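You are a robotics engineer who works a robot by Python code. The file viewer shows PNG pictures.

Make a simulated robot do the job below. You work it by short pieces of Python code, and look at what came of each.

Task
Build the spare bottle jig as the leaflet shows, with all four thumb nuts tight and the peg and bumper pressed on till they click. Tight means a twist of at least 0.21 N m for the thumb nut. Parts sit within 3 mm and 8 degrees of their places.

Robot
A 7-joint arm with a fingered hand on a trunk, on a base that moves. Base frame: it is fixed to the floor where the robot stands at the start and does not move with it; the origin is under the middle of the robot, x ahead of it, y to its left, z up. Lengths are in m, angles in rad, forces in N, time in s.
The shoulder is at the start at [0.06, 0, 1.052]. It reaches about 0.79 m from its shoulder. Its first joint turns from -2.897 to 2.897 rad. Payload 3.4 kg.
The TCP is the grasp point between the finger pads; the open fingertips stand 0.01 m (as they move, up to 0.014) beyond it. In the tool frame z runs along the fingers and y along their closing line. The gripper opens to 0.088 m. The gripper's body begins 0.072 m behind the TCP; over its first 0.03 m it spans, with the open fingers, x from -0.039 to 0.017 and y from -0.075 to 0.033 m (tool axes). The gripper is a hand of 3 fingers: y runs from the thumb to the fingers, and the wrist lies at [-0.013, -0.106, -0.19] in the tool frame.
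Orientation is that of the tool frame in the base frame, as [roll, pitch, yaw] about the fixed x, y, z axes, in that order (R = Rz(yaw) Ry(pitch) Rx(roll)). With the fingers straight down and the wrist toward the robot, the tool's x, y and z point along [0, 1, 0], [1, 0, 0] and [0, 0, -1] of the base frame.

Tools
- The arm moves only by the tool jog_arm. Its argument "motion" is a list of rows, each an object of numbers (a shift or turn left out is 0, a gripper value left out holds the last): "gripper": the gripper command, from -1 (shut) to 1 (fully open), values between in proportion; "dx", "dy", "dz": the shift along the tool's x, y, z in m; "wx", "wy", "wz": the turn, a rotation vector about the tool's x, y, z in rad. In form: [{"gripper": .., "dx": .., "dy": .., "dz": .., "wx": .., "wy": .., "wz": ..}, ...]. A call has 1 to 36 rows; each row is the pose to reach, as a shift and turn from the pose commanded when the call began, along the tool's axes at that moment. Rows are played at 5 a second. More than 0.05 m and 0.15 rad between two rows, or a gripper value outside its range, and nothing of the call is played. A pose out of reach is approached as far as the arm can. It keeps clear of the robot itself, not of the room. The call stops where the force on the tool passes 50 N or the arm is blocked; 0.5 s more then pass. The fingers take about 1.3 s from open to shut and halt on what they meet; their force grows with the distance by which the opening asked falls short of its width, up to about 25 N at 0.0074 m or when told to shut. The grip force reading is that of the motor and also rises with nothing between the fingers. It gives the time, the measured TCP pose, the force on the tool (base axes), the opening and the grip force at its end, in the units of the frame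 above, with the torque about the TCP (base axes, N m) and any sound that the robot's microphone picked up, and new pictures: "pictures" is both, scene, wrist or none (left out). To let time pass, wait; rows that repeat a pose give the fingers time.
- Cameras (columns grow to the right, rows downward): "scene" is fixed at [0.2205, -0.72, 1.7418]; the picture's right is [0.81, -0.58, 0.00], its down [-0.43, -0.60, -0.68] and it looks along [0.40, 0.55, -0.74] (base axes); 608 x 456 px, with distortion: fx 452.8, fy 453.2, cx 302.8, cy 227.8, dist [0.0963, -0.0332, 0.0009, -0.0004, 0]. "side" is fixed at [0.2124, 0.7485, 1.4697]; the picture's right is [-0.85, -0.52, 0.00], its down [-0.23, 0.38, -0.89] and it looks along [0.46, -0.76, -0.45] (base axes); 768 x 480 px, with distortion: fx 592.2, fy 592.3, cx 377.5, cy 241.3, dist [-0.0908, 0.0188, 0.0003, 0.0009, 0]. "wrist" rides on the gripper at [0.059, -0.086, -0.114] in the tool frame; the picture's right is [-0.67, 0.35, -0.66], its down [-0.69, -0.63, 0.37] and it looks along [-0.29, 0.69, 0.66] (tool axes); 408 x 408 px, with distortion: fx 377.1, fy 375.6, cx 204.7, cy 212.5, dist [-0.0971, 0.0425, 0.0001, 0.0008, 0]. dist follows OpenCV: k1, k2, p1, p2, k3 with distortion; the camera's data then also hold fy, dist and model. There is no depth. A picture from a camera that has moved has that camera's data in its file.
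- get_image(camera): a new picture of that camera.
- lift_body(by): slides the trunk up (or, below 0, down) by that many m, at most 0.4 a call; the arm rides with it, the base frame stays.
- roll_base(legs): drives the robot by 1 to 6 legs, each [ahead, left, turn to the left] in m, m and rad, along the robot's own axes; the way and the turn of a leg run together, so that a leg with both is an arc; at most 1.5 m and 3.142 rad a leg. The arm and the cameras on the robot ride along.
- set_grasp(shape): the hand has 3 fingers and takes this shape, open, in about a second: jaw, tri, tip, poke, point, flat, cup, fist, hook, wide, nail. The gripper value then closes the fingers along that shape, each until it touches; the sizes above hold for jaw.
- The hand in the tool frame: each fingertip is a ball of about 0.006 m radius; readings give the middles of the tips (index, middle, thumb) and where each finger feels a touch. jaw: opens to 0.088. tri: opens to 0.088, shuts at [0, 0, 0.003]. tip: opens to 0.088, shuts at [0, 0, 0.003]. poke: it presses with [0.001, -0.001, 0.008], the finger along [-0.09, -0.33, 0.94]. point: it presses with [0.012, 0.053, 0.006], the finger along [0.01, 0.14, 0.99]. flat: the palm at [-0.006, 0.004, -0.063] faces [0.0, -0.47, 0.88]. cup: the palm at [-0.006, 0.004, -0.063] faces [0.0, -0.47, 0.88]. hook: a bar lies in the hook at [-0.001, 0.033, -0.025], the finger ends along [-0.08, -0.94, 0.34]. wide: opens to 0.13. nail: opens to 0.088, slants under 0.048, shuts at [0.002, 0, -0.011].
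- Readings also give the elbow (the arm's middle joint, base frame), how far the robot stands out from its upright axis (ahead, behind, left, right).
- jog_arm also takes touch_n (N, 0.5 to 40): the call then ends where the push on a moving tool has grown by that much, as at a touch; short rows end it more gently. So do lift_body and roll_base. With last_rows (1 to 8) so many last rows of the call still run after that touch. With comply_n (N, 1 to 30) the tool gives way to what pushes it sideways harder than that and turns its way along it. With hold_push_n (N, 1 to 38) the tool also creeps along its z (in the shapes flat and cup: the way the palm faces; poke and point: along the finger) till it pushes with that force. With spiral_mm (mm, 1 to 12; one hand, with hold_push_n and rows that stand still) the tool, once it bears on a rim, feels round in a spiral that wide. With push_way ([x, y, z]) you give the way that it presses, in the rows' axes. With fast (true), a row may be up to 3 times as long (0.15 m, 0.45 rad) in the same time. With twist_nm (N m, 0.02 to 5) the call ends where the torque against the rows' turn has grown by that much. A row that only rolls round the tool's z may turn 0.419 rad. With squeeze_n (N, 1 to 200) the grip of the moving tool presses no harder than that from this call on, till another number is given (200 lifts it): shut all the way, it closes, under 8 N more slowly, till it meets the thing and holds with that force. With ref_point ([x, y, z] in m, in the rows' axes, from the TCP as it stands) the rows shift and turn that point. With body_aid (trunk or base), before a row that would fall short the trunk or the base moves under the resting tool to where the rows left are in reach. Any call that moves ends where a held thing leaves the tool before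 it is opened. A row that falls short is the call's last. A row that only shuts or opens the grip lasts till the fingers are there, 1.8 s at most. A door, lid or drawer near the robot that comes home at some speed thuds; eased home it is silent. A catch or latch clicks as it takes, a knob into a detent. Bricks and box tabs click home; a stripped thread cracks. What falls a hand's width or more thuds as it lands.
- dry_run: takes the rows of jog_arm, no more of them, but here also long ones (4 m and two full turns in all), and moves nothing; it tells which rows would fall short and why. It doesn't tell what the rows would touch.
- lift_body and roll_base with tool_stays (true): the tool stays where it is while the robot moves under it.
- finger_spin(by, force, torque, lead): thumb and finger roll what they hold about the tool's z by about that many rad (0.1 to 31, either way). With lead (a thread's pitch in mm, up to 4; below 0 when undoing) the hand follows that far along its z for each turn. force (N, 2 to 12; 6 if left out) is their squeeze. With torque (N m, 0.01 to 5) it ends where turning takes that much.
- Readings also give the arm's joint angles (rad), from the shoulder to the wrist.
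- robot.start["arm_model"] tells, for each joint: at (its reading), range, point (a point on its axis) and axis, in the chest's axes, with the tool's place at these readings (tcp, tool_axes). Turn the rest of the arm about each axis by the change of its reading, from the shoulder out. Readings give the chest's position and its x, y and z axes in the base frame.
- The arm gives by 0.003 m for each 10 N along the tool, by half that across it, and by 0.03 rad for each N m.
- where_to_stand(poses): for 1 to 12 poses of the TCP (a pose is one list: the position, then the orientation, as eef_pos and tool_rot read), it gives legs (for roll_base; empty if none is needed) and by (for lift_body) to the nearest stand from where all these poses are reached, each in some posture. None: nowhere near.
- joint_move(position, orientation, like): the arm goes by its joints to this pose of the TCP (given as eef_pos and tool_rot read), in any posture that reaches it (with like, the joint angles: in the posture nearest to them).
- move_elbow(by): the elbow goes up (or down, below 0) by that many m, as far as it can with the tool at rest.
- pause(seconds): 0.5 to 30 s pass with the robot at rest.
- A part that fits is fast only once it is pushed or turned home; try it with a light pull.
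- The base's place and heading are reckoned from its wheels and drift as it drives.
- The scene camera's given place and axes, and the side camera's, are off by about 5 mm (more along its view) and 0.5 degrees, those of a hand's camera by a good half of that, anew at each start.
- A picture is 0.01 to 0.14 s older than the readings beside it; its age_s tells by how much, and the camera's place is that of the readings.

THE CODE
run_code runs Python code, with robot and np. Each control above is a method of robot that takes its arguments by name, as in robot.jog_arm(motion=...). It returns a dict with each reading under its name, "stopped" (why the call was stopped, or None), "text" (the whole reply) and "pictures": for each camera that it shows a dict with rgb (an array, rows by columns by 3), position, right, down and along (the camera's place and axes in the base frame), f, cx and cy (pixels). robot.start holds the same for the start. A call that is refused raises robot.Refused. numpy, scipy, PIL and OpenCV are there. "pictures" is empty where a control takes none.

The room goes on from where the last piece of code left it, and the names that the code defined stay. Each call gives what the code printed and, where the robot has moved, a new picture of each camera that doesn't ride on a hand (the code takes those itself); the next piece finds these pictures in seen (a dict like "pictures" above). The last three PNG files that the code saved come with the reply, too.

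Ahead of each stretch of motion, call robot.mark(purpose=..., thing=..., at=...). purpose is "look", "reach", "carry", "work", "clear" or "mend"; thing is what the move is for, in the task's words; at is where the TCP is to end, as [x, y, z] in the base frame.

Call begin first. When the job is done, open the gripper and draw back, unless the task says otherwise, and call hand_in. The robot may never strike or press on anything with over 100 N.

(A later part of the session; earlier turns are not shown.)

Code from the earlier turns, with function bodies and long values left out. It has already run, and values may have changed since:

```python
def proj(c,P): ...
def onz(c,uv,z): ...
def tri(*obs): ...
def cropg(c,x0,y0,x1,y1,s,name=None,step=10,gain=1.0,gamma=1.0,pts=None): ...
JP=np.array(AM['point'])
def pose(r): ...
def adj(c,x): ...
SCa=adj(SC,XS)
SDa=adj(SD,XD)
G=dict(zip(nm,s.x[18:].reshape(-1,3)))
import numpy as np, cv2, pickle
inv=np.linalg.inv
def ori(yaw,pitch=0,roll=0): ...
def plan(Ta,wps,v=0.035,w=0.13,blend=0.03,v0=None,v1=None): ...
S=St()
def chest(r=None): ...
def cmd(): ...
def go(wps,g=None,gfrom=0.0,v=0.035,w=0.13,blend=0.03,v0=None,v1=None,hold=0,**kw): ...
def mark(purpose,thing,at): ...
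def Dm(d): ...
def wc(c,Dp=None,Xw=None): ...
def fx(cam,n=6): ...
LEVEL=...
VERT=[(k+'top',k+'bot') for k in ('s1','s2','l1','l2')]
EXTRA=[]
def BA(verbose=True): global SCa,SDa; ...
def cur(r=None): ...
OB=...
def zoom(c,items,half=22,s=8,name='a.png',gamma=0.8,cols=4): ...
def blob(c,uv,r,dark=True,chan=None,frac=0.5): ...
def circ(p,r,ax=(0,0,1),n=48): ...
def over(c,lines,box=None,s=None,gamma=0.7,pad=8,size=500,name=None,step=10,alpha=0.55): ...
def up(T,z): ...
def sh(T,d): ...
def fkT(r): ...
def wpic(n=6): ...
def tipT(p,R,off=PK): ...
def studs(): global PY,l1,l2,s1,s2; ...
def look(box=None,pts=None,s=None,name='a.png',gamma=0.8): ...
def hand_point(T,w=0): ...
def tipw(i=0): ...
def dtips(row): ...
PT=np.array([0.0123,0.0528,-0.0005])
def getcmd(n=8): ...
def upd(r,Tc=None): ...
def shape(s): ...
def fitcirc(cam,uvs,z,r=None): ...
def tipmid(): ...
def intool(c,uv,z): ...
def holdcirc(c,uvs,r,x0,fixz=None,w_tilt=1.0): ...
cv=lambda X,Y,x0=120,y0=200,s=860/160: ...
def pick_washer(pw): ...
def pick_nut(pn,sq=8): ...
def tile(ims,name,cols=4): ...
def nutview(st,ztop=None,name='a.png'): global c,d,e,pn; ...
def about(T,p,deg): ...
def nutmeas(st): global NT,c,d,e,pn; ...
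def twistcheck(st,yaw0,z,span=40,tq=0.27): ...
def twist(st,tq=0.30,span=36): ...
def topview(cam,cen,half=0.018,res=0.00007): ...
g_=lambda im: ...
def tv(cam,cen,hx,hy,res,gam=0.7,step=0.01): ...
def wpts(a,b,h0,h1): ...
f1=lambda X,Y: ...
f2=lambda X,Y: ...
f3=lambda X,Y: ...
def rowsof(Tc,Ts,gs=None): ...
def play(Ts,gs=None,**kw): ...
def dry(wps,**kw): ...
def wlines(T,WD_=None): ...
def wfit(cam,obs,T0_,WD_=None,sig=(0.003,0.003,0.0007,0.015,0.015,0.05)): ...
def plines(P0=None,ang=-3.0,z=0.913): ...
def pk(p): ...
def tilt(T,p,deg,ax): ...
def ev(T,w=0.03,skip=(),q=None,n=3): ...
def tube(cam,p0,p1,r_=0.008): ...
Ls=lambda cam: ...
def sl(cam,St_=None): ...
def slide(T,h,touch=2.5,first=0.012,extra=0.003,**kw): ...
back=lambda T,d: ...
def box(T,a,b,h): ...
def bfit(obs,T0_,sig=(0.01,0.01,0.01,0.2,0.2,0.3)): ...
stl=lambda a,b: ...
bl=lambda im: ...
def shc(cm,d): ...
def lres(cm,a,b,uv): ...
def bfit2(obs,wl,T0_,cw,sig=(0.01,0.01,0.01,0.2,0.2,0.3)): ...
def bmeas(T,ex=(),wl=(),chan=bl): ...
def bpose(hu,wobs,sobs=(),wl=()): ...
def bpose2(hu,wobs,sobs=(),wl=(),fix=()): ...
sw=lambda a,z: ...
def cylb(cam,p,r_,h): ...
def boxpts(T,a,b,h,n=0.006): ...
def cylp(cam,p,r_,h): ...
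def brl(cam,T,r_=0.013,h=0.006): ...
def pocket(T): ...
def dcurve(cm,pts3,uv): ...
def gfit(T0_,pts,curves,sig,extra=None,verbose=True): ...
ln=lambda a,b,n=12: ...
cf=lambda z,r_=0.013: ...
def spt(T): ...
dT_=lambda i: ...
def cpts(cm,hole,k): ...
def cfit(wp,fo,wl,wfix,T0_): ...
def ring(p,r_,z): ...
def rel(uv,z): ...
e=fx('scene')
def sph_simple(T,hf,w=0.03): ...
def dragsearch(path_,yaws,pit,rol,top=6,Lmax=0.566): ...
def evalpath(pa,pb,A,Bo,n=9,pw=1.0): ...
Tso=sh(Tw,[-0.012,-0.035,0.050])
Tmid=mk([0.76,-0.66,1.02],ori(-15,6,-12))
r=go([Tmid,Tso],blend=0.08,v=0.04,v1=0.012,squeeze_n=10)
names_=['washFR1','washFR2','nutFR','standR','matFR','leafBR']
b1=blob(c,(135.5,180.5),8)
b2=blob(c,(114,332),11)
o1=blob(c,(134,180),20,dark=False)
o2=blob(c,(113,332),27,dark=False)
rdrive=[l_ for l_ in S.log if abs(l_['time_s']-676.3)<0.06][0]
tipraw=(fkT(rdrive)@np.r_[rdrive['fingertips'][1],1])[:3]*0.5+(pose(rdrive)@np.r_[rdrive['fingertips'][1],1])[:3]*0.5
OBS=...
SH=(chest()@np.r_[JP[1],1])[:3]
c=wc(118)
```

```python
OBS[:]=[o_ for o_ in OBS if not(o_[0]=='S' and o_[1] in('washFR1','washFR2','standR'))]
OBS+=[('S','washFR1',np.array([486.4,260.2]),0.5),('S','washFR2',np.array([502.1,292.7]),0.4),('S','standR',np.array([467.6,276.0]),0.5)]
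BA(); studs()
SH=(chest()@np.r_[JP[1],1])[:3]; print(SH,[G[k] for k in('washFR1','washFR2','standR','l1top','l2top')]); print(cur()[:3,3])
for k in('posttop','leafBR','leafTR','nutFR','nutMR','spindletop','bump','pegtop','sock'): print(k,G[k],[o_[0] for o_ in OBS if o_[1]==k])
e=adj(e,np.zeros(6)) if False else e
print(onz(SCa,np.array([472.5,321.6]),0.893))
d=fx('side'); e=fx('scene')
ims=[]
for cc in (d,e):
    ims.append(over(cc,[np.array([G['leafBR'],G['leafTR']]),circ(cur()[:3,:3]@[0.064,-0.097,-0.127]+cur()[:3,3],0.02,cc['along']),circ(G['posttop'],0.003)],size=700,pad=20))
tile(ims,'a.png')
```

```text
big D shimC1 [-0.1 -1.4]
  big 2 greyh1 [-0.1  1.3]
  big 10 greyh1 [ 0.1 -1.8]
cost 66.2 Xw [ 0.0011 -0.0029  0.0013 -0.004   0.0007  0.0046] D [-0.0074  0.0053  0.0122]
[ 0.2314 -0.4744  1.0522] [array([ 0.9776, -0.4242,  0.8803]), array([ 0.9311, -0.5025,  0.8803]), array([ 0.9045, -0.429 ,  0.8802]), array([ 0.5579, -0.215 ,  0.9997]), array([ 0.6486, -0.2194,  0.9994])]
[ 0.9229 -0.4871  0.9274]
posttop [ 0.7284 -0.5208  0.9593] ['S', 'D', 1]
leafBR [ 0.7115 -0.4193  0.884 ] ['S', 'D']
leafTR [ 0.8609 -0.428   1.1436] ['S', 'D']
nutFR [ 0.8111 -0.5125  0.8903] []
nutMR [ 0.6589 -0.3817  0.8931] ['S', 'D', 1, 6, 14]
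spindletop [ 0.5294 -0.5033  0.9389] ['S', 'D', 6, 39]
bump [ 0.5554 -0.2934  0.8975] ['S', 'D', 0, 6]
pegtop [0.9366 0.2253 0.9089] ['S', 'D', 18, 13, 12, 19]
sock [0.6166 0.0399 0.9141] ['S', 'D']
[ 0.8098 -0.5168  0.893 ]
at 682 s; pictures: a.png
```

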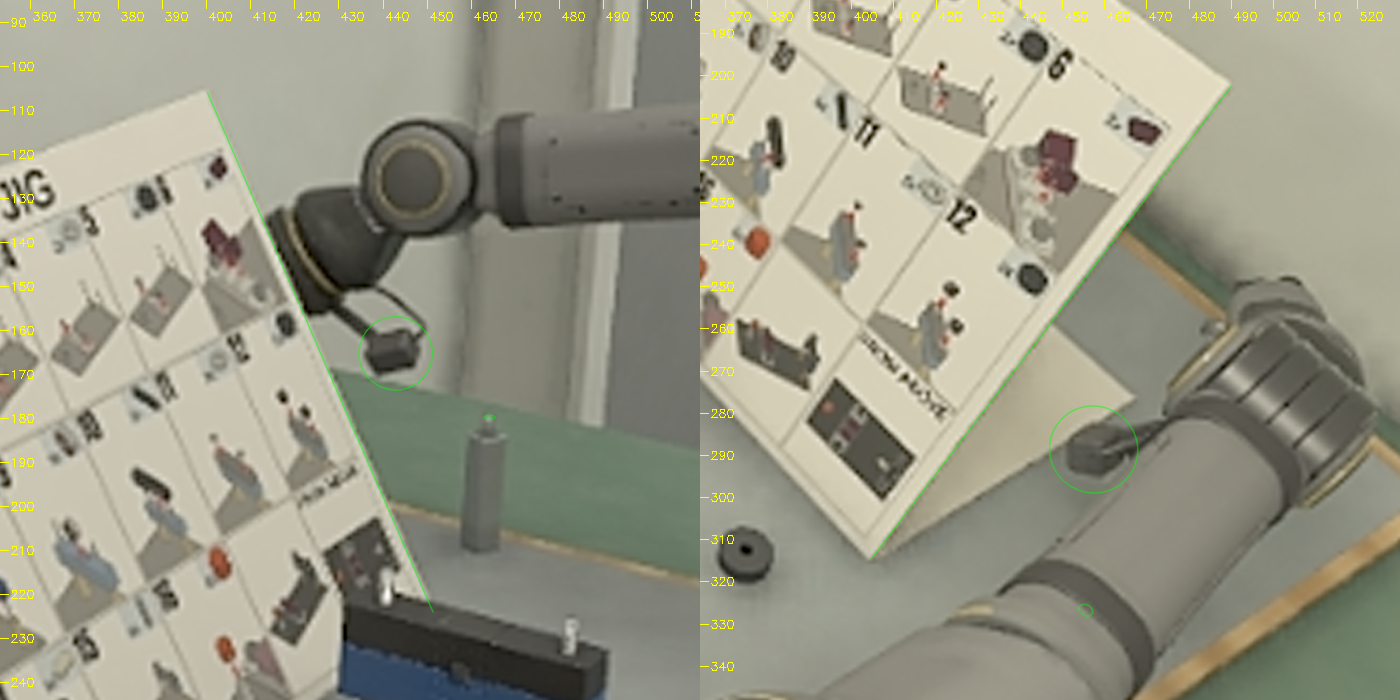

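```python
G['nutFR']=np.array([0.8098,-0.5168,0.893]); OB['nutFR']=OB['nutFR']+[0.8098-0.8111,-0.5168+0.5125,0]; OB['foot']=OB['foot']+[0.0015,-0.004,0]
w1=np.r_[G['washFR1'][:2],0.8835]; w2=np.r_[G['washFR2'][:2],0.8835]
out=[]
for end in ([0.875,-0.468],[0.878,-0.476]):
  for A in [(y_,b_,ro) for y_ in (28,32,36,40) for b_ in (10,13,16) for ro in (-12,-16,-20,-24)]:
    if sph_simple(tipT(w1,ori(*A),PT),hand_point)[0]>0.565: continue
    for Bo in [(y_,-2,ro) for y_ in (28,33) for ro in (-5,0,5)]:
        sc_,Lm,cl=evalpath(w1,np.r_[end,0.8835],A,Bo)
        if Lm<=0.565: out.append((round(sc_,4),end,A,Bo,Lm,cl))
out.sort(key=lambda x:-x[0])
for o_ in out[:14]: print(o_)
```

```text
(0.016, [0.875, -0.468], (36, 13, -20), (33, -2, 0), 0.564, [(0.009, 'table', 'thIP', 0.0), (0.016, 'foot', 'thIP', 0.12), (0.016, 'leaf', 'cam', 0.12), (0.016, 'post', 'cam', 0.62)])
(0.016, [0.875, -0.468], (36, 13, -20), (33, -2, 5), 0.564, [(0.009, 'table', 'thIP', 0.0), (0.016, 'post', 'cam', 0.62), (0.017, 'foot', 'thIP', 0.12), (0.017, 'leaf', 'cam', 0.12)])
(0.016, [0.878, -0.476], (36, 13, -20), (28, -2, 5), 0.564, [(0.009, 'table', 'thIP', 0.0), (0.016, 'leaf', 'cam', 0.12), (0.016, 'nutFR', 'mDIP', 1.0), (0.017, 'foot', 'thIP', 0.12)])
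(0.015, [0.875, -0.468], (36, 13, -20), (33, -2, -5), 0.564, [(0.009, 'table', 'thIP', 0.0), (0.015, 'leaf', 'cam', 0.12), (0.016, 'foot', 'thIP', 0.12), (0.016, 'post', 'cam', 0.62)])
(0.015, [0.878, -0.476], (36, 13, -20), (28, -2, 0), 0.564, [(0.009, 'table', 'thIP', 0.0), (0.015, 'leaf', 'cam', 0.12), (0.017, 'foot', 'thIP', 0.12), (0.017, 'nutFR', 'mDIP', 1.0)])
(0.015, [0.878, -0.476], (36, 13, -20), (33, -2, 5), 0.564, [(0.009, 'table', 'thIP', 0.0), (0.015, 'post', 'cam', 0.5), (0.017, 'foot', 'thIP', 0.12), (0.018, 'leaf', 'cam', 0.12)])
(0.0144, [0.875, -0.468], (40, 13, -24), (28, -2, -5), 0.563, [(0.008, 'table', 'thIP', 0.0), (0.016, 'foot', 'thIP', 0.12), (0.016, 'nutFR', 'mDIP', 1.0), (0.017, 'leaf', 'cam', 0.25)])
(0.0144, [0.875, -0.468], (40, 13, -24), (28, -2, 0), 0.563, [(0.008, 'table', 'thIP', 0.0), (0.015, 'nutFR', 'mDIP', 1.0), (0.016, 'foot', 'thIP', 0.12), (0.019, 'leaf', 'cam', 0.25)])
(0.0144, [0.878, -0.476], (40, 13, -24), (28, -2, -5), 0.563, [(0.008, 'table', 'thIP', 0.0), (0.016, 'post', 'cam', 0.62), (0.017, 'foot', 'thIP', 0.12), (0.017, 'nutFR', 'mDIP', 1.0)])
(0.0144, [0.878, -0.476], (40, 13, -24), (28, -2, 0), 0.563, [(0.008, 'table', 'thIP', 0.0), (0.016, 'post', 'cam', 0.5), (0.017, 'foot', 'thIP', 0.12), (0.017, 'nutFR', 'mDIP', 1.0)])
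(0.0144, [0.878, -0.476], (40, 13, -24), (28, -2, 5), 0.563, [(0.008, 'table', 'thIP', 0.0), (0.016, 'nutFR', 'mDIP', 1.0), (0.016, 'post', 'cam', 0.5), (0.017, 'foot', 'thIP', 0.12)])
(0.014, [0.875, -0.468], (32, 16, -16), (33, -2, 5), 0.56, [(0.008, 'table', 'thIP', 0.0), (0.014, 'leaf', 'cam', 0.12), (0.015, 'foot', 'thIP', 0.12), (0.015, 'post', 'cam', 0.62)])
(0.014, [0.875, -0.468], (36, 13, -20), (28, -2, 0), 0.564, [(0.009, 'table', 'thIP', 0.0), (0.014, 'leaf', 'cam', 0.12), (0.015, 'nutFR', 'mDIP', 1.0), (0.016, 'foot', 'thIP', 0.12)])
(0.014, [0.875, -0.468], (36, 13, -20), (28, -2, 5), 0.564, [(0.009, 'table', 'thIP', 0.0), (0.014, 'nutFR', 'mDIP', 1.0), (0.015, 'leaf', 'cam', 0.12), (0.016, 'foot', 'thIP', 0.12)])
at 682 s; pictures: none, as the robot has not moved
```

```python
A1=(36,13,-20); B1=(31,-2,3); e1=np.array([0.876,-0.471,0.8835])
PT=np.array(S.r['fingertips'][0]); print(PT)
Tw=tipT(w1,ori(*A1),PT); Th=up(Tw,0.0100)
dry([Th,Tw])
mark('reach','washer',Tw)
r=go([up(Tw,0.022),Th],v=0.02,v0=0.01,v1=0.005,blend=0.02)
print(tipw(0),r['fingertips'],ev(cur(),n=4))
c=wc(wpic()); pw=G['washFR1']
over(c,[circ(pw,0.009),circ(pw,0.0033),circ(tipw(0),0.006,tipw(0)-c['position'])],size=800,pad=25,name='a.png',alpha=0.4);
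```

```text
[ 0.0116  0.0527 -0.0001]
every row is in reach
fingertips at the last pose, as now bent (base frame): [[0.981, -0.434, 0.884], [0.925, -0.476, 0.922], [0.949, -0.443, 0.898]]
t683.8 p [ 0.9424 -0.4641  0.8861] yaw36.0 z [ 0.373 -0.155 -0.915] F [-0.8, 0.1, -0.4] M [-0.02, 0.0, -0.01] w 0.0805 gf 0.0 q [0.28, 1.37, 0.89, 0.63, -0.68, 0.44, -0.69] stop: - {}
   meas-cmd mm [ 0.7 -0.4  0.5] deg 0.16 spread 0.5
[ 0.9782 -0.4246  0.8941] [[0.0116, 0.0527, -0.0001], [-0.008, -0.0057, -0.0484], [0.0145, 0.0256, -0.0228]] e0.0000 L0.564 q[0.28, 1.37, 0.89, 0.64, -0.68, 0.44, -0.69] [(0.015, 'leaf', 'cam'), (0.02, 'table', 'thIP'), (0.027, 'foot', 'thIP'), (0.029, 'wall', 'iDIP')]
pic 119
at 684 s; pictures: scene, side, a.png
```

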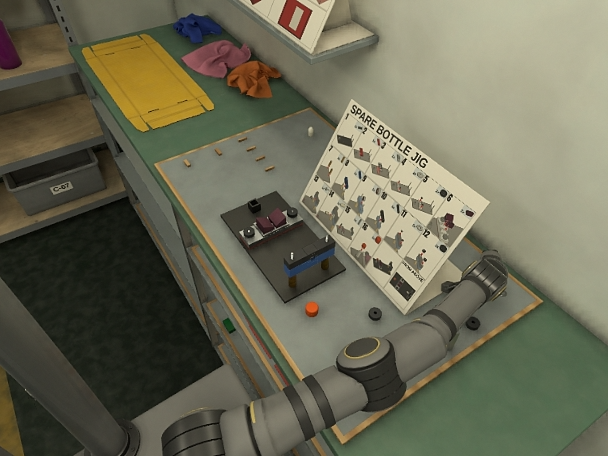

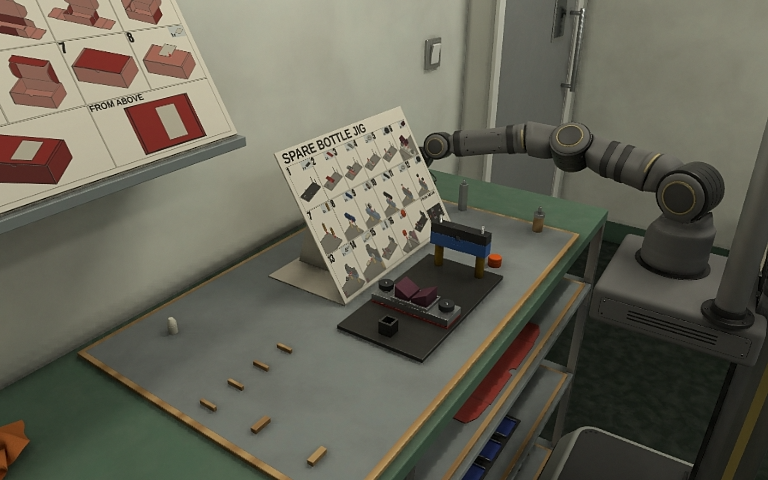

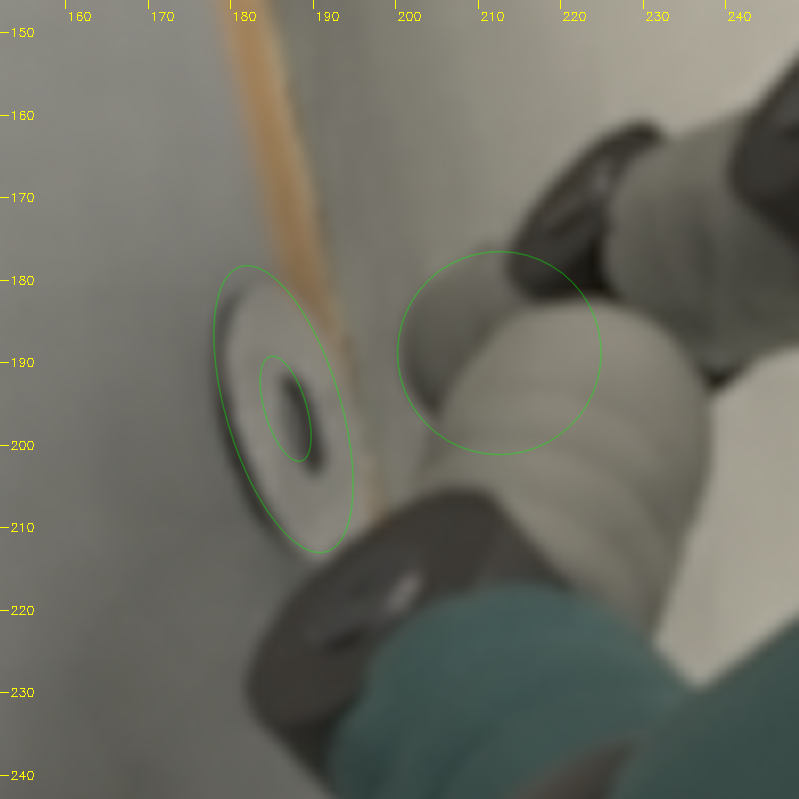

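```python
zoom(c,[('w1',(188.2,197.0))],half=22,s=16,gamma=1.0)
p_,rs=tri((wc(118),np.array([134.3,180.1])),(c,np.array([188.2,197.0]))); print(p_,rs,onz(c,np.array([188.2,197.0]),0.8803),tipw(0), tipT(w1,ori(*A1),PT)[:3,3], cmd()[:3,:3]@PT+cmd()[:3,3])
```

```text
[ 0.9732 -0.4256  0.8828] [array([-0.1,  0.2]), array([ 0.1, -0.2])] [ 0.9791 -0.425   0.8803] [ 0.9782 -0.4246  0.8941] [ 0.9417 -0.4638  0.8754] [ 0.9775 -0.4241  0.8937]
at 684 s; pictures: a.png
```

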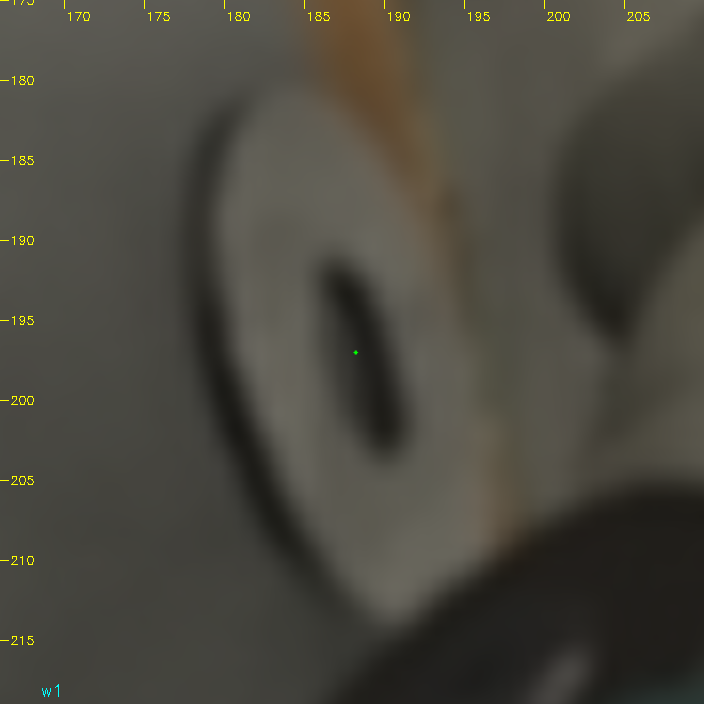

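```python
pts_=np.array([G['standR'],G['washFR2'],G['washFR1']])
cropg(c,0,0,408,408,2.2,'a.png',step=20,gamma=0.8,pts=proj(c,pts_)); print(proj(c,pts_))
zoom(c,[('foot',proj(c,pts_[0])[0]),('w2',np.clip(proj(c,pts_[1])[0],30,378))],half=28,s=10,name='b.png')
```

```text
[[ 97.9433 206.9272]
 [187.1062 393.773 ]
 [186.6155 195.4938]]
at 684 s; pictures: a.png, b.png
```

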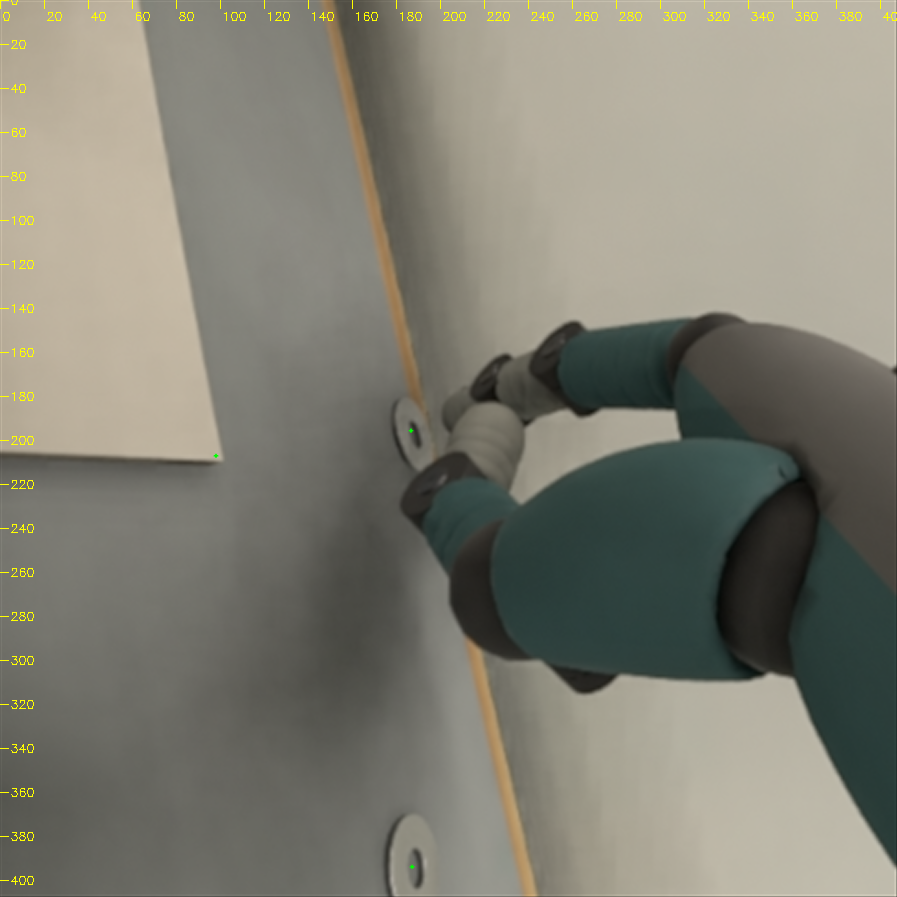

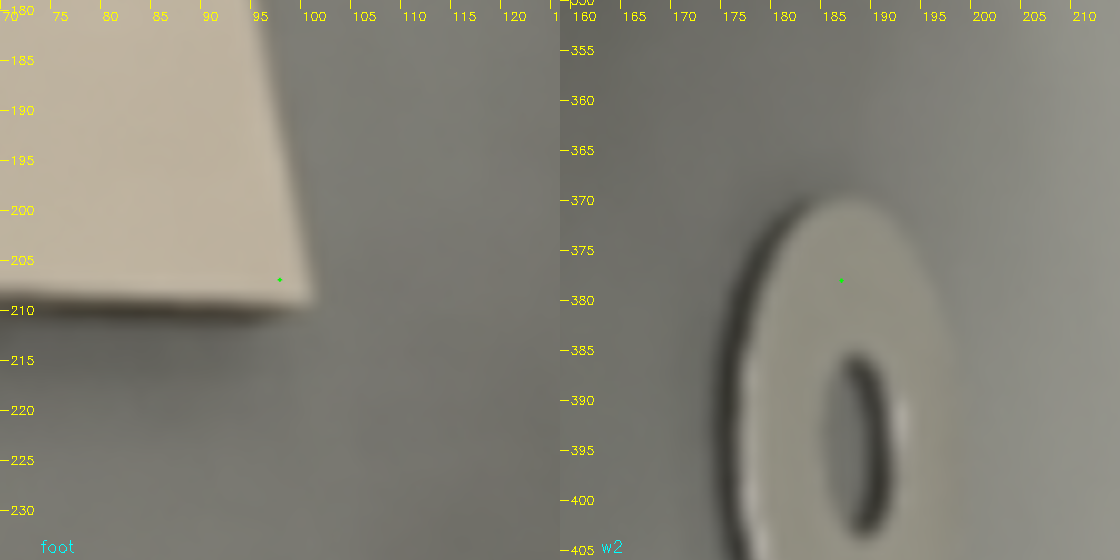

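```python
dlt=np.array([0.9772,-0.4252])-tipw(0)[:2]; Tq=sh(cmd(),np.r_[dlt,0])
zs=[0.002,0.004,0.0055,0.007,0.008,0.009,0.010,0.011,0.012,0.013,0.014]
r=play([up(Tq,-z_) for z_ in zs],touch_n=3)
print(tipw(0),r['fingertips'][0],r.get('touch'))
c=wc(wpic())
over(c,[circ(tipw(0)-[0,0,0.005],0.009),circ(tipw(0),0.006,tipw(0)-c['position'])],size=800,pad=18,name='a.png',alpha=0.4,gamma=0.6);
```

```text
t686.4 p [ 0.9403 -0.4645  0.8755] yaw36.0 z [ 0.377 -0.152 -0.914] F [0.7, 1.0, 3.0] M [0.15, -0.08, -0.01] w 0.0 gf 0.0 q [0.3, 1.38, 0.88, 0.66, -0.68, 0.41, -0.69] stop: stopped in row 11: the force on the tool changed by as much as was asked; the commanded po {'touch': [[0.0135, 0.0532, 0.0028], None, None]}
   meas-cmd mm [-0.4  0.6 -0.8] deg 0.31 spread 0.7
[ 0.9771 -0.4242  0.8841] [0.0116, 0.054, -0.0002] [[0.0135, 0.0532, 0.0028], None, None]
pic 120
at 686 s; pictures: scene, side, a.png
```

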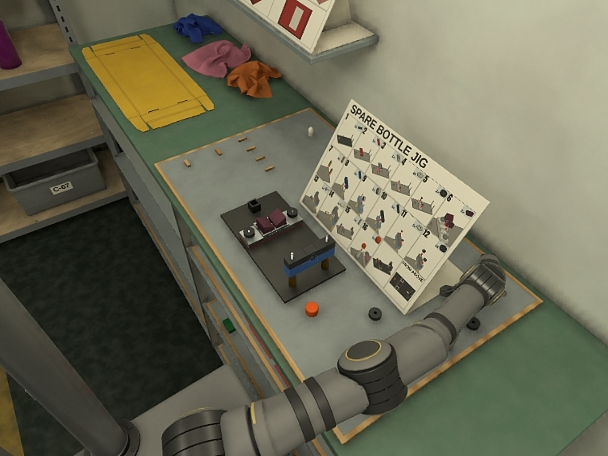

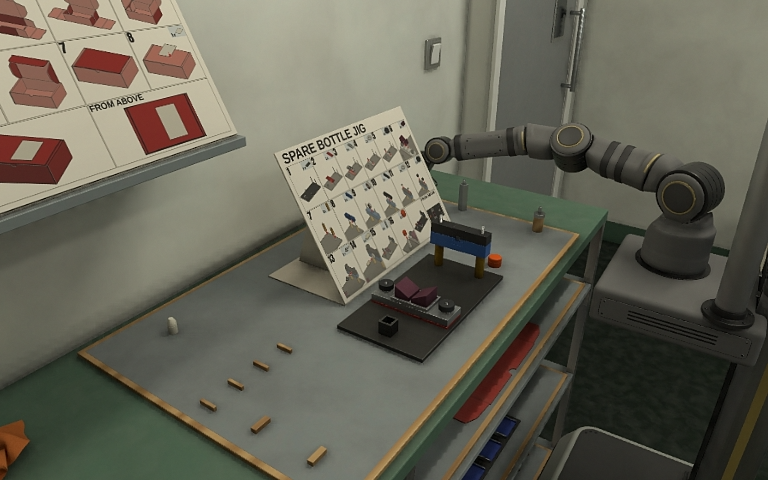

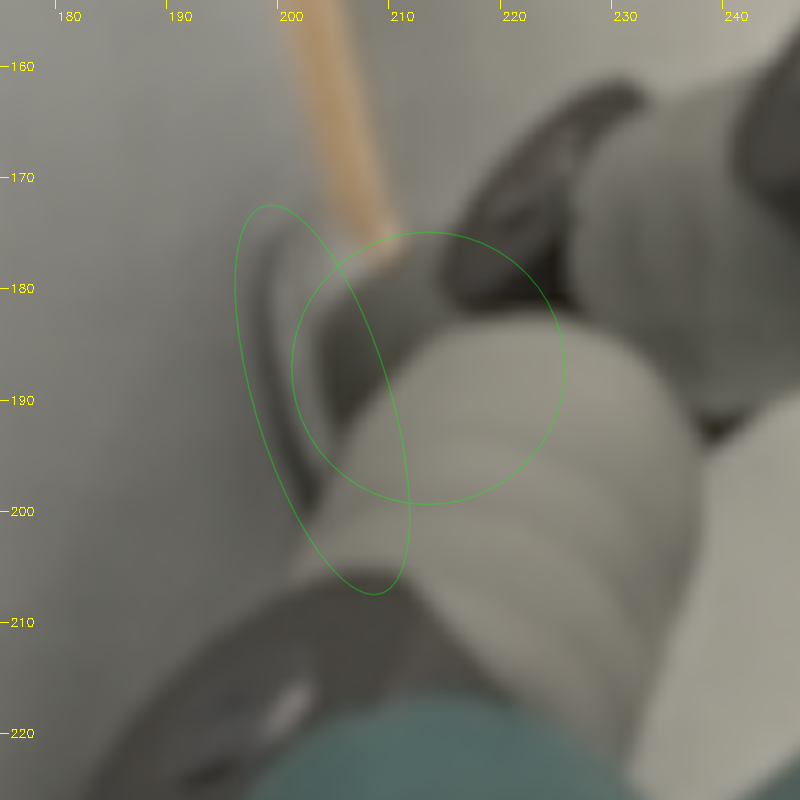

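```python
PT0=np.array([0.0116,0.0527,-0.0001])
pa=cmd()[:3,:3]@PT0+cmd()[:3,3]; print(pa); pa=pa-[0,0,0.0006]; pb=np.r_[e1[:2],pa[2]]
def dragT(t,dz=0): return tipT(pa+(pb-pa)*t+[0,0,dz],ori(*(np.array(A1)+(np.array(B1)-np.array(A1))*t)),PT0)
mark('carry','washer',dragT(1))
ts=np.r_[0.0,0.012,0.035,np.arange(0.065,0.41,0.033)]
r=play([dragT(t) for t in ts],touch_n=12); tnow=ts[-1]
def dragview():
    global c
    print(tipw(0),S.r['fingertips'][0],S.r.get('touch'),ev(cur(),n=4))
    c=wc(wpic())
    tile([over(c,[circ(tipw(0)-[0,0,0.0035],0.009),circ(tipw(0),0.006,tipw(0)-c['position'])],size=700,pad=18,alpha=0.4,gamma=0.6),cropg(c,0,0,408,408,700/408,None,step=40,gamma=0.8)],'a.png')
dragview()
```

```text
[ 0.9765 -0.4255  0.8844]
t689.9 p [ 0.8998 -0.4819  0.8794] yaw34.0 z [ 0.21  -0.09  -0.974] F [-0.3, 0.6, 1.0] M [0.06, -0.04, 0.01] w 0.0804 gf 0.0 q [0.41, 1.28, 0.9, 0.81, -0.61, 0.56, -0.65] stop: - {'touch': [[0.0132, 0.0508, 0.0035], None, None]}
   meas-cmd mm [0.1 0.4 0. ] deg 0.23 spread 0.6
[ 0.9364 -0.4435  0.8841] [0.0115, 0.052, -0.0003] [[0.0132, 0.0508, 0.0035], None, None] e0.0000 L0.551 q[0.41, 1.28, 0.9, 0.82, -0.61, 0.56, -0.64] [(0.012, 'table', 'iDIP'), (0.022, 'post', 'cam'), (0.023, 'foot', 'iDIP'), (0.025, 'leaf', 'cam')]
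pic 121
at 690 s; pictures: scene, side, a.png
```

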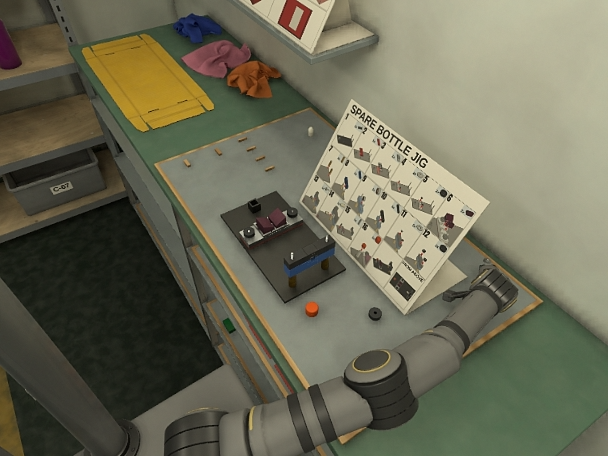

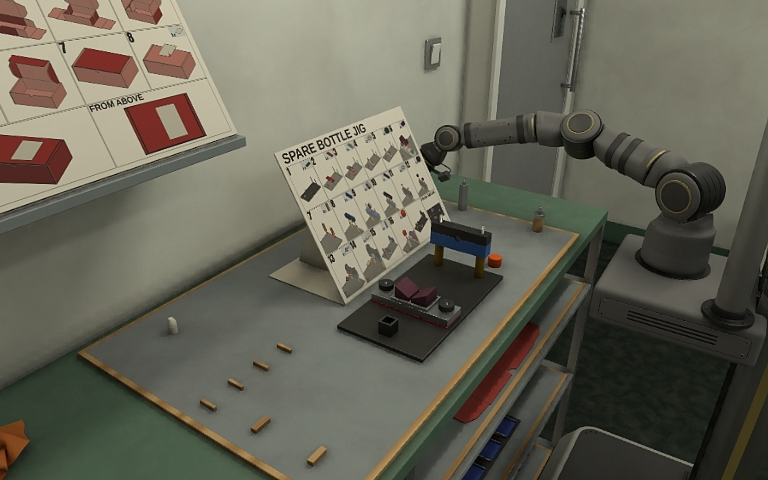

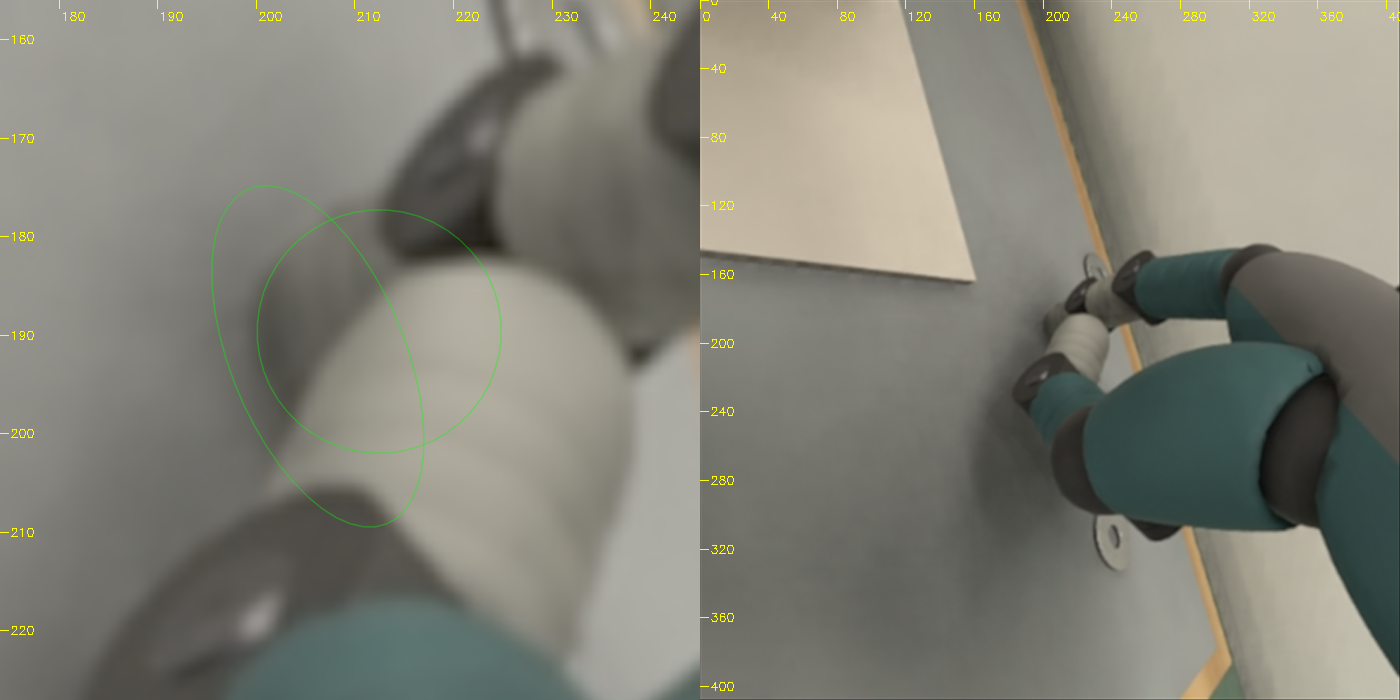

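```python
pw=G['washFR1']
over(c,[circ(pw,0.009),circ(pw,0.0033)],size=800,pad=12,name='a.png',alpha=0.4,gamma=0.8)
print(proj(c,pw), proj(c,G['washFR2']),proj(c,G['standR']))
zoom(c,[('w2',proj(c,G['washFR2'])[0]),('foot',proj(c,G['standR'])[0])],half=24,s=10,name='b.png')
# earlier drags: look at the log
for l_ in S.log:
    if l_.get('shape')=='point': print(l_['time_s'],l_['eef_pos'],np.degrees(l_['tool_rot']).round(0),l_['wrist_force'],l_['fingertips'][0],(l_.get('touch') or [None])[0])
```

```text
[[230.9681 158.8083]] [[238.9411 311.3531]] [[157.6599 162.4712]]
69.3 [0.7604, 0.1689, 0.9794] [175.   0.  90.] [-1.0, -0.5, -0.2] [0.0116, 0.0545, -0.0005] None
72.8 [0.9024, 0.3003, 0.9025] [172.   0. 100.] [1.2, -0.4, -0.2] [0.0126, 0.0527, -0.0004] None
75.2 [0.9047, 0.2994, 0.8897] [172.   0. 100.] [-0.6, 0.0, 1.5] [0.0126, 0.0527, -0.0004] [0.0101, 0.0541, 0.0031]
79.0 [0.8355, 0.218, 0.8751] [172.   0. 100.] [0.1, 0.6, 1.2] [0.0119, 0.0536, -0.0001] [0.0127, 0.053, 0.0052]
80.4 [0.8335, 0.2185, 0.9256] [172.   0. 100.] [-0.2, -0.4, 0.9] [0.0122, 0.0519, 0.0002] None
102.2 [0.823, 0.2578, 0.9537] [170.  10. 103.] [-0.2, 0.0, -0.7] [0.0123, 0.0537, -0.001] None
104.7 [0.9625, 0.2779, 0.8863] [165.  10. 102.] [-1.0, -0.2, -0.3] [0.0123, 0.0528, -0.0007] None
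106.9 [0.9633, 0.2783, 0.8734] [165.  10. 102.] [0.0, 0.0, 1.0] [0.0115, 0.0534, -0.0004] [0.0114, 0.0521, 0.0038]
110.7 [0.8477, 0.2532, 0.8742] [173.  -1.  98.] [9.7, 4.9, 14.2] [0.0134, 0.0553, -0.0017] [0.0134, 0.0572, 0.0018]
111.8 [0.8469, 0.2523, 0.8803] [174.  -1.  98.] [7.7, 2.3, 13.4] [0.0104, 0.0459, 0.0014] [0.0122, 0.0485, 0.0067]
114.2 [0.9405, 0.2733, 0.877] [171.   7. 104.] [-2.0, -0.2, 5.0] [0.0113, 0.0529, -0.0013] [0.0116, 0.054, 0.0036]
116.6 [0.901, 0.2687, 0.8753] [171.   7. 104.] [3.1, 0.4, 4.7] [0.0108, 0.0525, -0.0001] [0.0124, 0.0541, 0.0044]
119.0 [0.9435, 0.276, 0.8808] [171.   7. 104.] [0.6, 0.3, 0.0] [0.0115, 0.0522, -0.0004] None
122.5 [0.9067, 0.2705, 0.8762] [171.   7. 104.] [1.3, 0.1, 5.4] [0.0113, 0.0523, -0.0004] [0.015, 0.0564, 0.0032]
125.5 [0.8461, 0.2383, 0.8773] [171.   7. 103.] [1.3, 1.3, 3.8] [0.0111, 0.0521, -0.0001] [0.0127, 0.0519, 0.0039]
127.9 [0.8864, 0.2655, 0.8821] [173.   3. 104.] [1.3, 0.4, -0.3] [0.0111, 0.0521, -0.0001] None
131.6 [0.8499, 0.2565, 0.8771] [172.   3. 104.] [1.4, 0.2, 4.1] [0.012, 0.052, 0.0] [0.0125, 0.0533, 0.0044]
133.4 [0.8927, 0.2796, 0.9206] [178.   0. 102.] [-0.3, -0.3, -0.1] [0.0117, 0.0534, -0.0003] None
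608.7 [0.8187, 0.0748, 0.9331] [154.   9.  52.] [-0.4, 0.1, -0.5] [0.011, 0.0559, -0.0023] None
617.7 [0.9498, -0.0528, 0.8905] [149.   9.  50.] [0.0, -1.2, -0.5] [0.0115, 0.0528, 0.0004] None
620.2 [0.9531, -0.052, 0.8757] [149.   9.  50.] [-0.6, 0.3, 2.1] [0.0106, 0.0536, -0.001] [0.0111, 0.0521, 0.0017]
623.6 [0.9501, -0.0034, 0.8762] [149.   8.  49.] [0.7, -4.8, 5.3] [0.0107, 0.0527, 0.0] [0.0126, 0.0493, 0.0028]
628.3 [0.9203, 0.0808, 0.8759] [149.   8.  49.] [2.4, -5.1, 5.9] [0.0116, 0.0533, 0.0] [0.0122, 0.0515, 0.0007]
634.0 [0.863, 0.1638, 0.8761] [149.   8.  49.] [2.5, -4.6, 6.2] [0.0111, 0.0519, 0.0002] [0.0112, 0.0498, 0.0008]
636.3 [0.8655, 0.1573, 0.9184] [149.   9.  50.] [0.4, 0.1, 0.1] [0.0111, 0.0519, 0.0002] None
639.2 [0.9288, 0.1103, 0.9283] [180.  20. 122.] [0.8, 0.4, -0.3] [0.0111, 0.0519, 0.0002] None
677.9 [0.5868, -0.8399, 1.0485] [180.   8.  10.] [0.6, 0.5, -0.8] [0.0114, 0.0549, -0.0012] None
682.2 [0.9252, -0.497, 0.9269] [167.  20. 123.] [0.0, 0.0, 0.3] [0.0116, 0.0527, -0.0001] None
683.8 [0.9467, -0.4736, 0.8867] [166.  20. 121.] [-0.8, 0.1, -0.4] [0.0116, 0.0527, -0.0001] None
686.4 [0.9435, -0.4742, 0.8759] [166.  20. 120.] [0.7, 1.0, 3.0] [0.0116, 0.054, -0.0002] [0.0135, 0.0532, 0.0028]
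689.9 [0.9021, -0.4913, 0.8788] [173.  11. 122.] [-0.3, 0.6, 1.0] [0.0115, 0.052, -0.0003] [0.0132, 0.0508, 0.0035]
at 690 s; pictures: a.png, b.png
```

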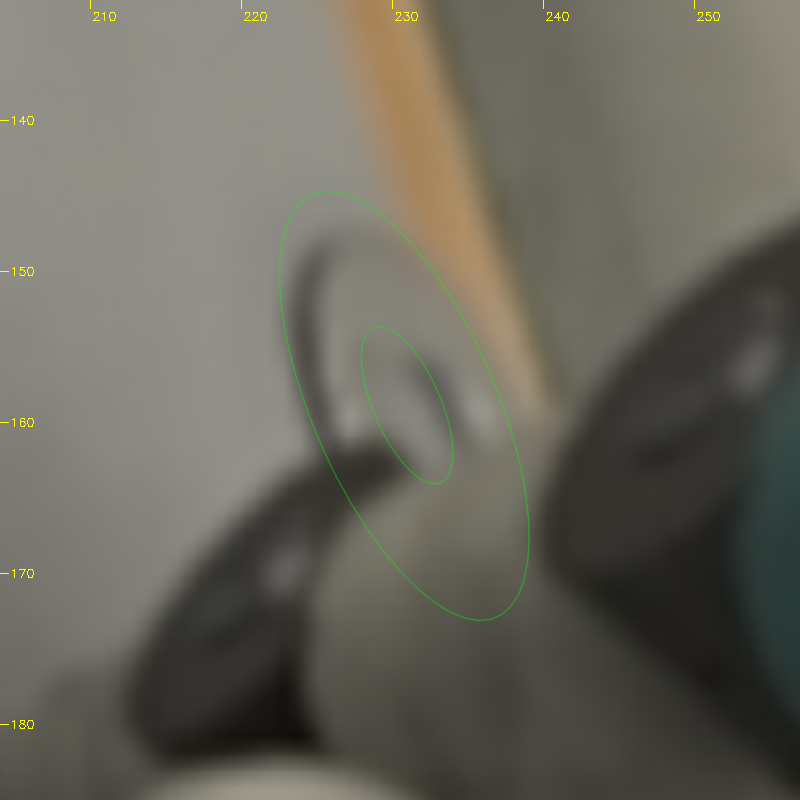

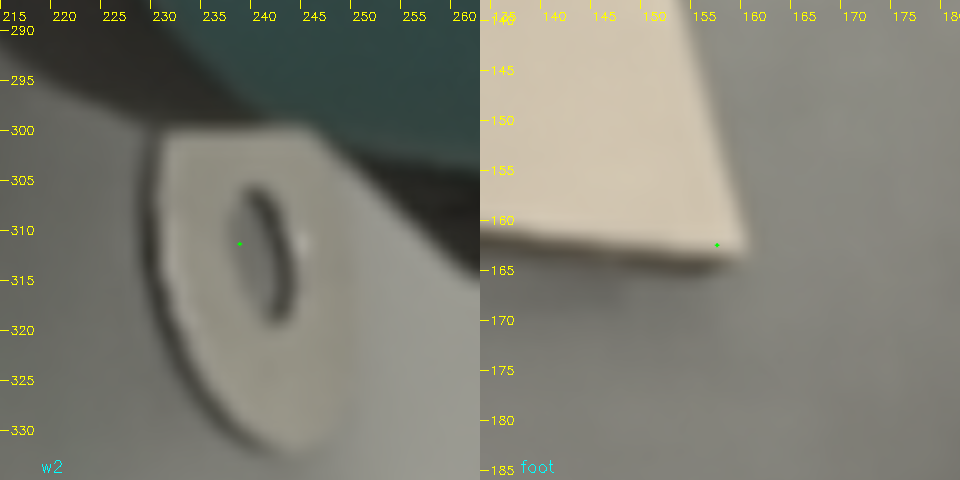

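```python
OBS+=[(119,'washFR1',np.array([188.2,197.0]),1.3),(119,'washFR2',np.array([188.6,394.6]),1.3),(119,'standR',np.array([101.4,209.2]),1.3),(121,'washFR2',np.array([241.0,312.4]),1.3),(121,'standR',np.array([160.8,163.4]),1.3)]
EXTRA[-1]=lambda P,Dp,Xw: np.r_[(P['washFR1'][2]-0.8803)/0.001,(P['washFR2'][2]-P['washFR1'][2])/0.0003,(proj(SDa,(Dm(Dp[2])@np.r_[tipraw,1])[:3])[0]-[564.8,121.3])/0.6]
D_old=S.D.copy(); BA(); studs(); SH=(chest()@np.r_[JP[1],1])[:3]
print([G[k] for k in('washFR1','washFR2','standR')],SH)
for i_ in (118,119,121):
    print(i_,[(o_[1],(proj(wc(i_),G[o_[1]])[0]-o_[2]).round(1)) for o_ in OBS if o_[0]==i_])
c=wc(121); print('now',onz(c,np.array([231.9,160.8]),G['washFR1'][2]),'first touch',(S.D@inv(D_old)@np.r_[0.9771,-0.4242,0.8841,1])[:3], tipw(0))
```

```text
big D shimC1 [-0.1 -1.4]
  big 10 greyh1 [ 0.1 -1.8]
cost 68.6 Xw [ 0.001  -0.0029  0.0014 -0.004   0.0008  0.0045] D [-0.0066  0.0058  0.011 ]
[array([ 0.9769, -0.4248,  0.8809]), array([ 0.9307, -0.5025,  0.881 ]), array([ 0.9011, -0.4306,  0.884 ])] [ 0.2317 -0.4734  1.0522]
118 [('washFR1', array([0.1, 0.1])), ('washFR2', array([0.4, 0.6])), ('standR', array([0.4, 0.3]))]
119 [('washFR1', array([-0.9, -0.9])), ('washFR2', array([-0.3,  0.1])), ('standR', array([0. , 0.1]))]
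121 [('washFR2', array([-1.2, -0.7])), ('standR', array([-0.5, -0.9]))]
now [ 0.9766 -0.4259  0.8809] first touch [ 0.9775 -0.4242  0.8841] [ 0.9368 -0.4435  0.8841]
at 690 s; pictures: none, as the robot has not moved
```

```python
w1=np.array([0.9757,-0.4257,0.8820]); Tw=tipT(w1,ori(*A1),PT0)
mark('mend','washer',Tw)
Tc_=cmd(); wps=[up(Tc_,0.008),up(Tw,0.012),up(Tw,0.006)]
Ts=plan(Tc_,wps,0.012,0.08,0.006,0.005,0.004)+[up(Tw,z_) for z_ in (0.0042,0.0028,0.0014,0,0)]
r=play(Ts); print(len(Ts)); dragview()
```

```text
t692.5 p [ 0.9397 -0.4647  0.8753] yaw36.0 z [ 0.372 -0.15  -0.916] F [-1.1, -0.2, 2.8] M [0.17, -0.16, 0.03] w 0.0 gf 0.1 q [0.29, 1.38, 0.87, 0.66, -0.66, 0.42, -0.7] stop: - {'touch': [[0.0132, 0.053, 0.0027], None, None]}
   meas-cmd mm [-0.1  0.6  1.4] deg 0.15 spread 0.8
12
[ 0.9769 -0.4252  0.8844] [0.0106, 0.0539, -0.0004] [[0.0132, 0.053, 0.0027], None, None] e0.0000 L0.562 q[0.3, 1.37, 0.87, 0.67, -0.66, 0.41, -0.69] [(0.009, 'table', 'thIP'), (0.018, 'leaf', 'cam'), (0.019, 'foot', 'thIP'), (0.032, 'wall', 'iDIP')]
pic 122
at 692 s; pictures: scene, side, a.png
```

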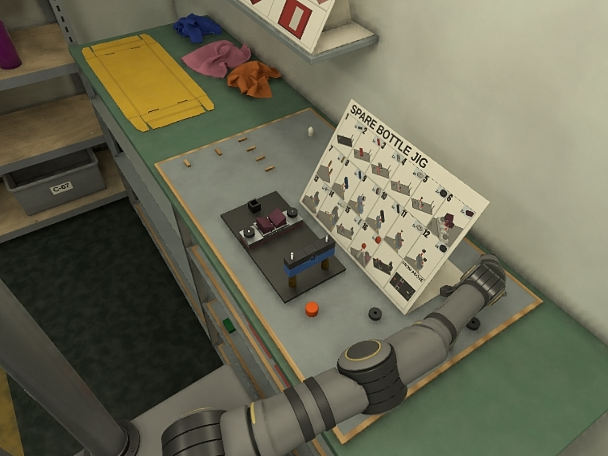

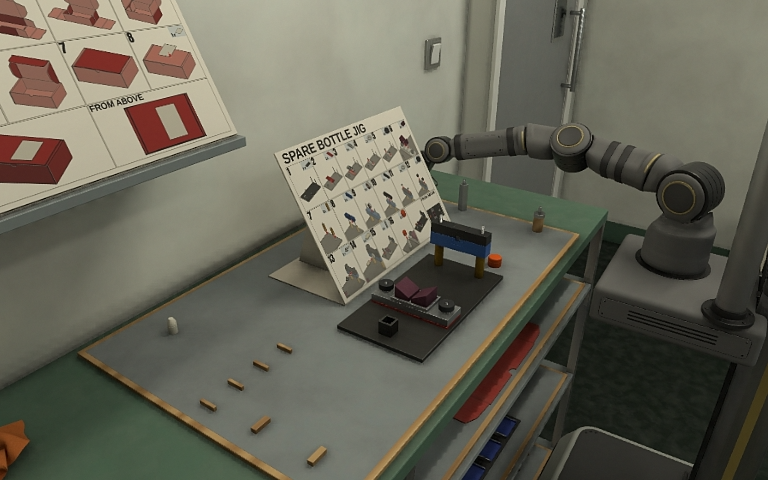

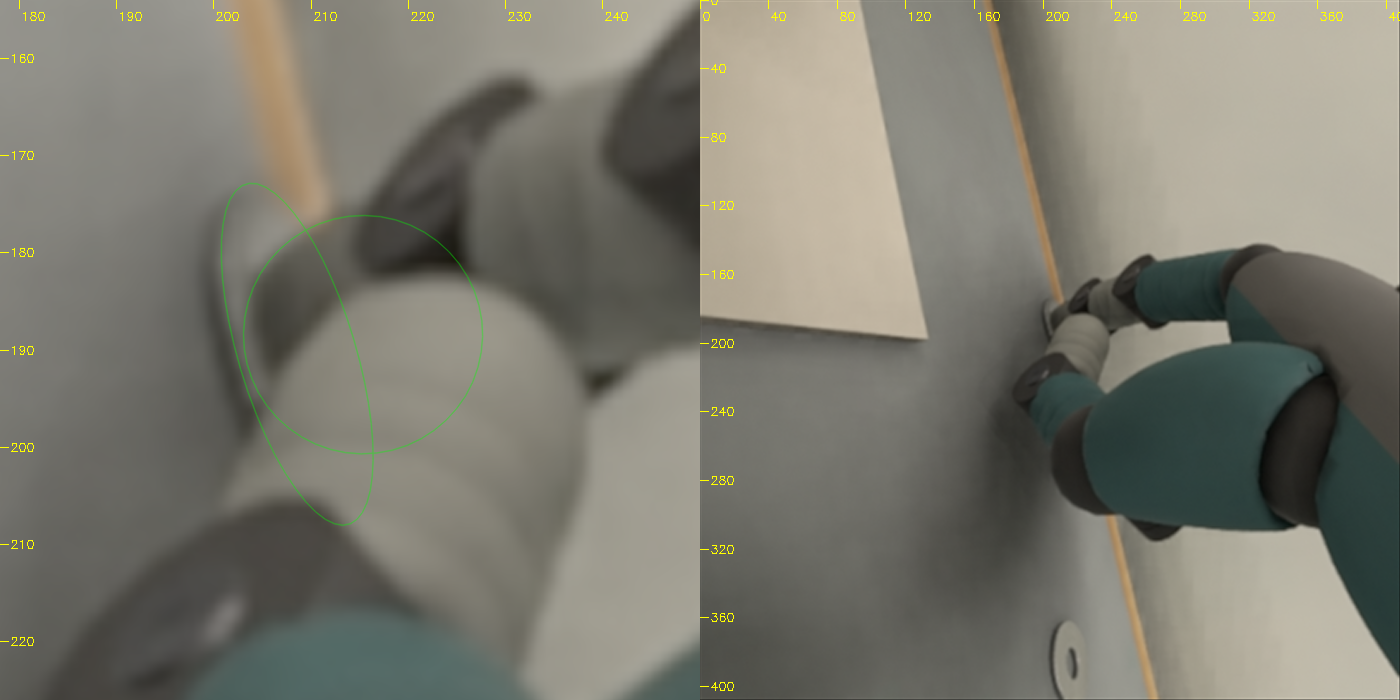

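```python
pa=cmd()[:3,:3]@PT0+cmd()[:3,3]; print(pa); pa[2]=min(pa[2]-0.0018,0.8806); pb=np.r_[e1[:2],0.8815]
mark('carry','washer',dragT(1))
ts=np.r_[0.0,0.0,0.008,0.02,0.038,0.06,np.arange(0.085,0.37,0.028)]
r=play([dragT(t) for t in ts],touch_n=12); tnow=ts[-1]; dragview()
```

```text
[ 0.9757 -0.4257  0.882 ]
t696.5 p [ 0.9029 -0.4796  0.8792] yaw33.8 z [ 0.229 -0.089 -0.969] F [2.8, 0.9, 5.5] M [0.16, -0.2, -0.06] w 0.0804 gf 0.2 q [0.41, 1.28, 0.88, 0.82, -0.6, 0.53, -0.65] stop: - {'touch': [[0.0133, 0.0531, 0.0036], None, None]}
   meas-cmd mm [0.7 1.5 3.2] deg 0.82 spread 0.5
[ 0.9404 -0.4418  0.8847] [0.0108, 0.0524, -0.0001] [[0.0133, 0.0531, 0.0036], None, None] e0.0000 L0.551 q[0.41, 1.28, 0.88, 0.83, -0.6, 0.53, -0.64] [(0.012, 'table', 'iDIP'), (0.022, 'leaf', 'cam'), (0.023, 'post', 'cam'), (0.024, 'foot', 'thtip')]
pic 123
at 697 s; pictures: scene, side, a.png
```

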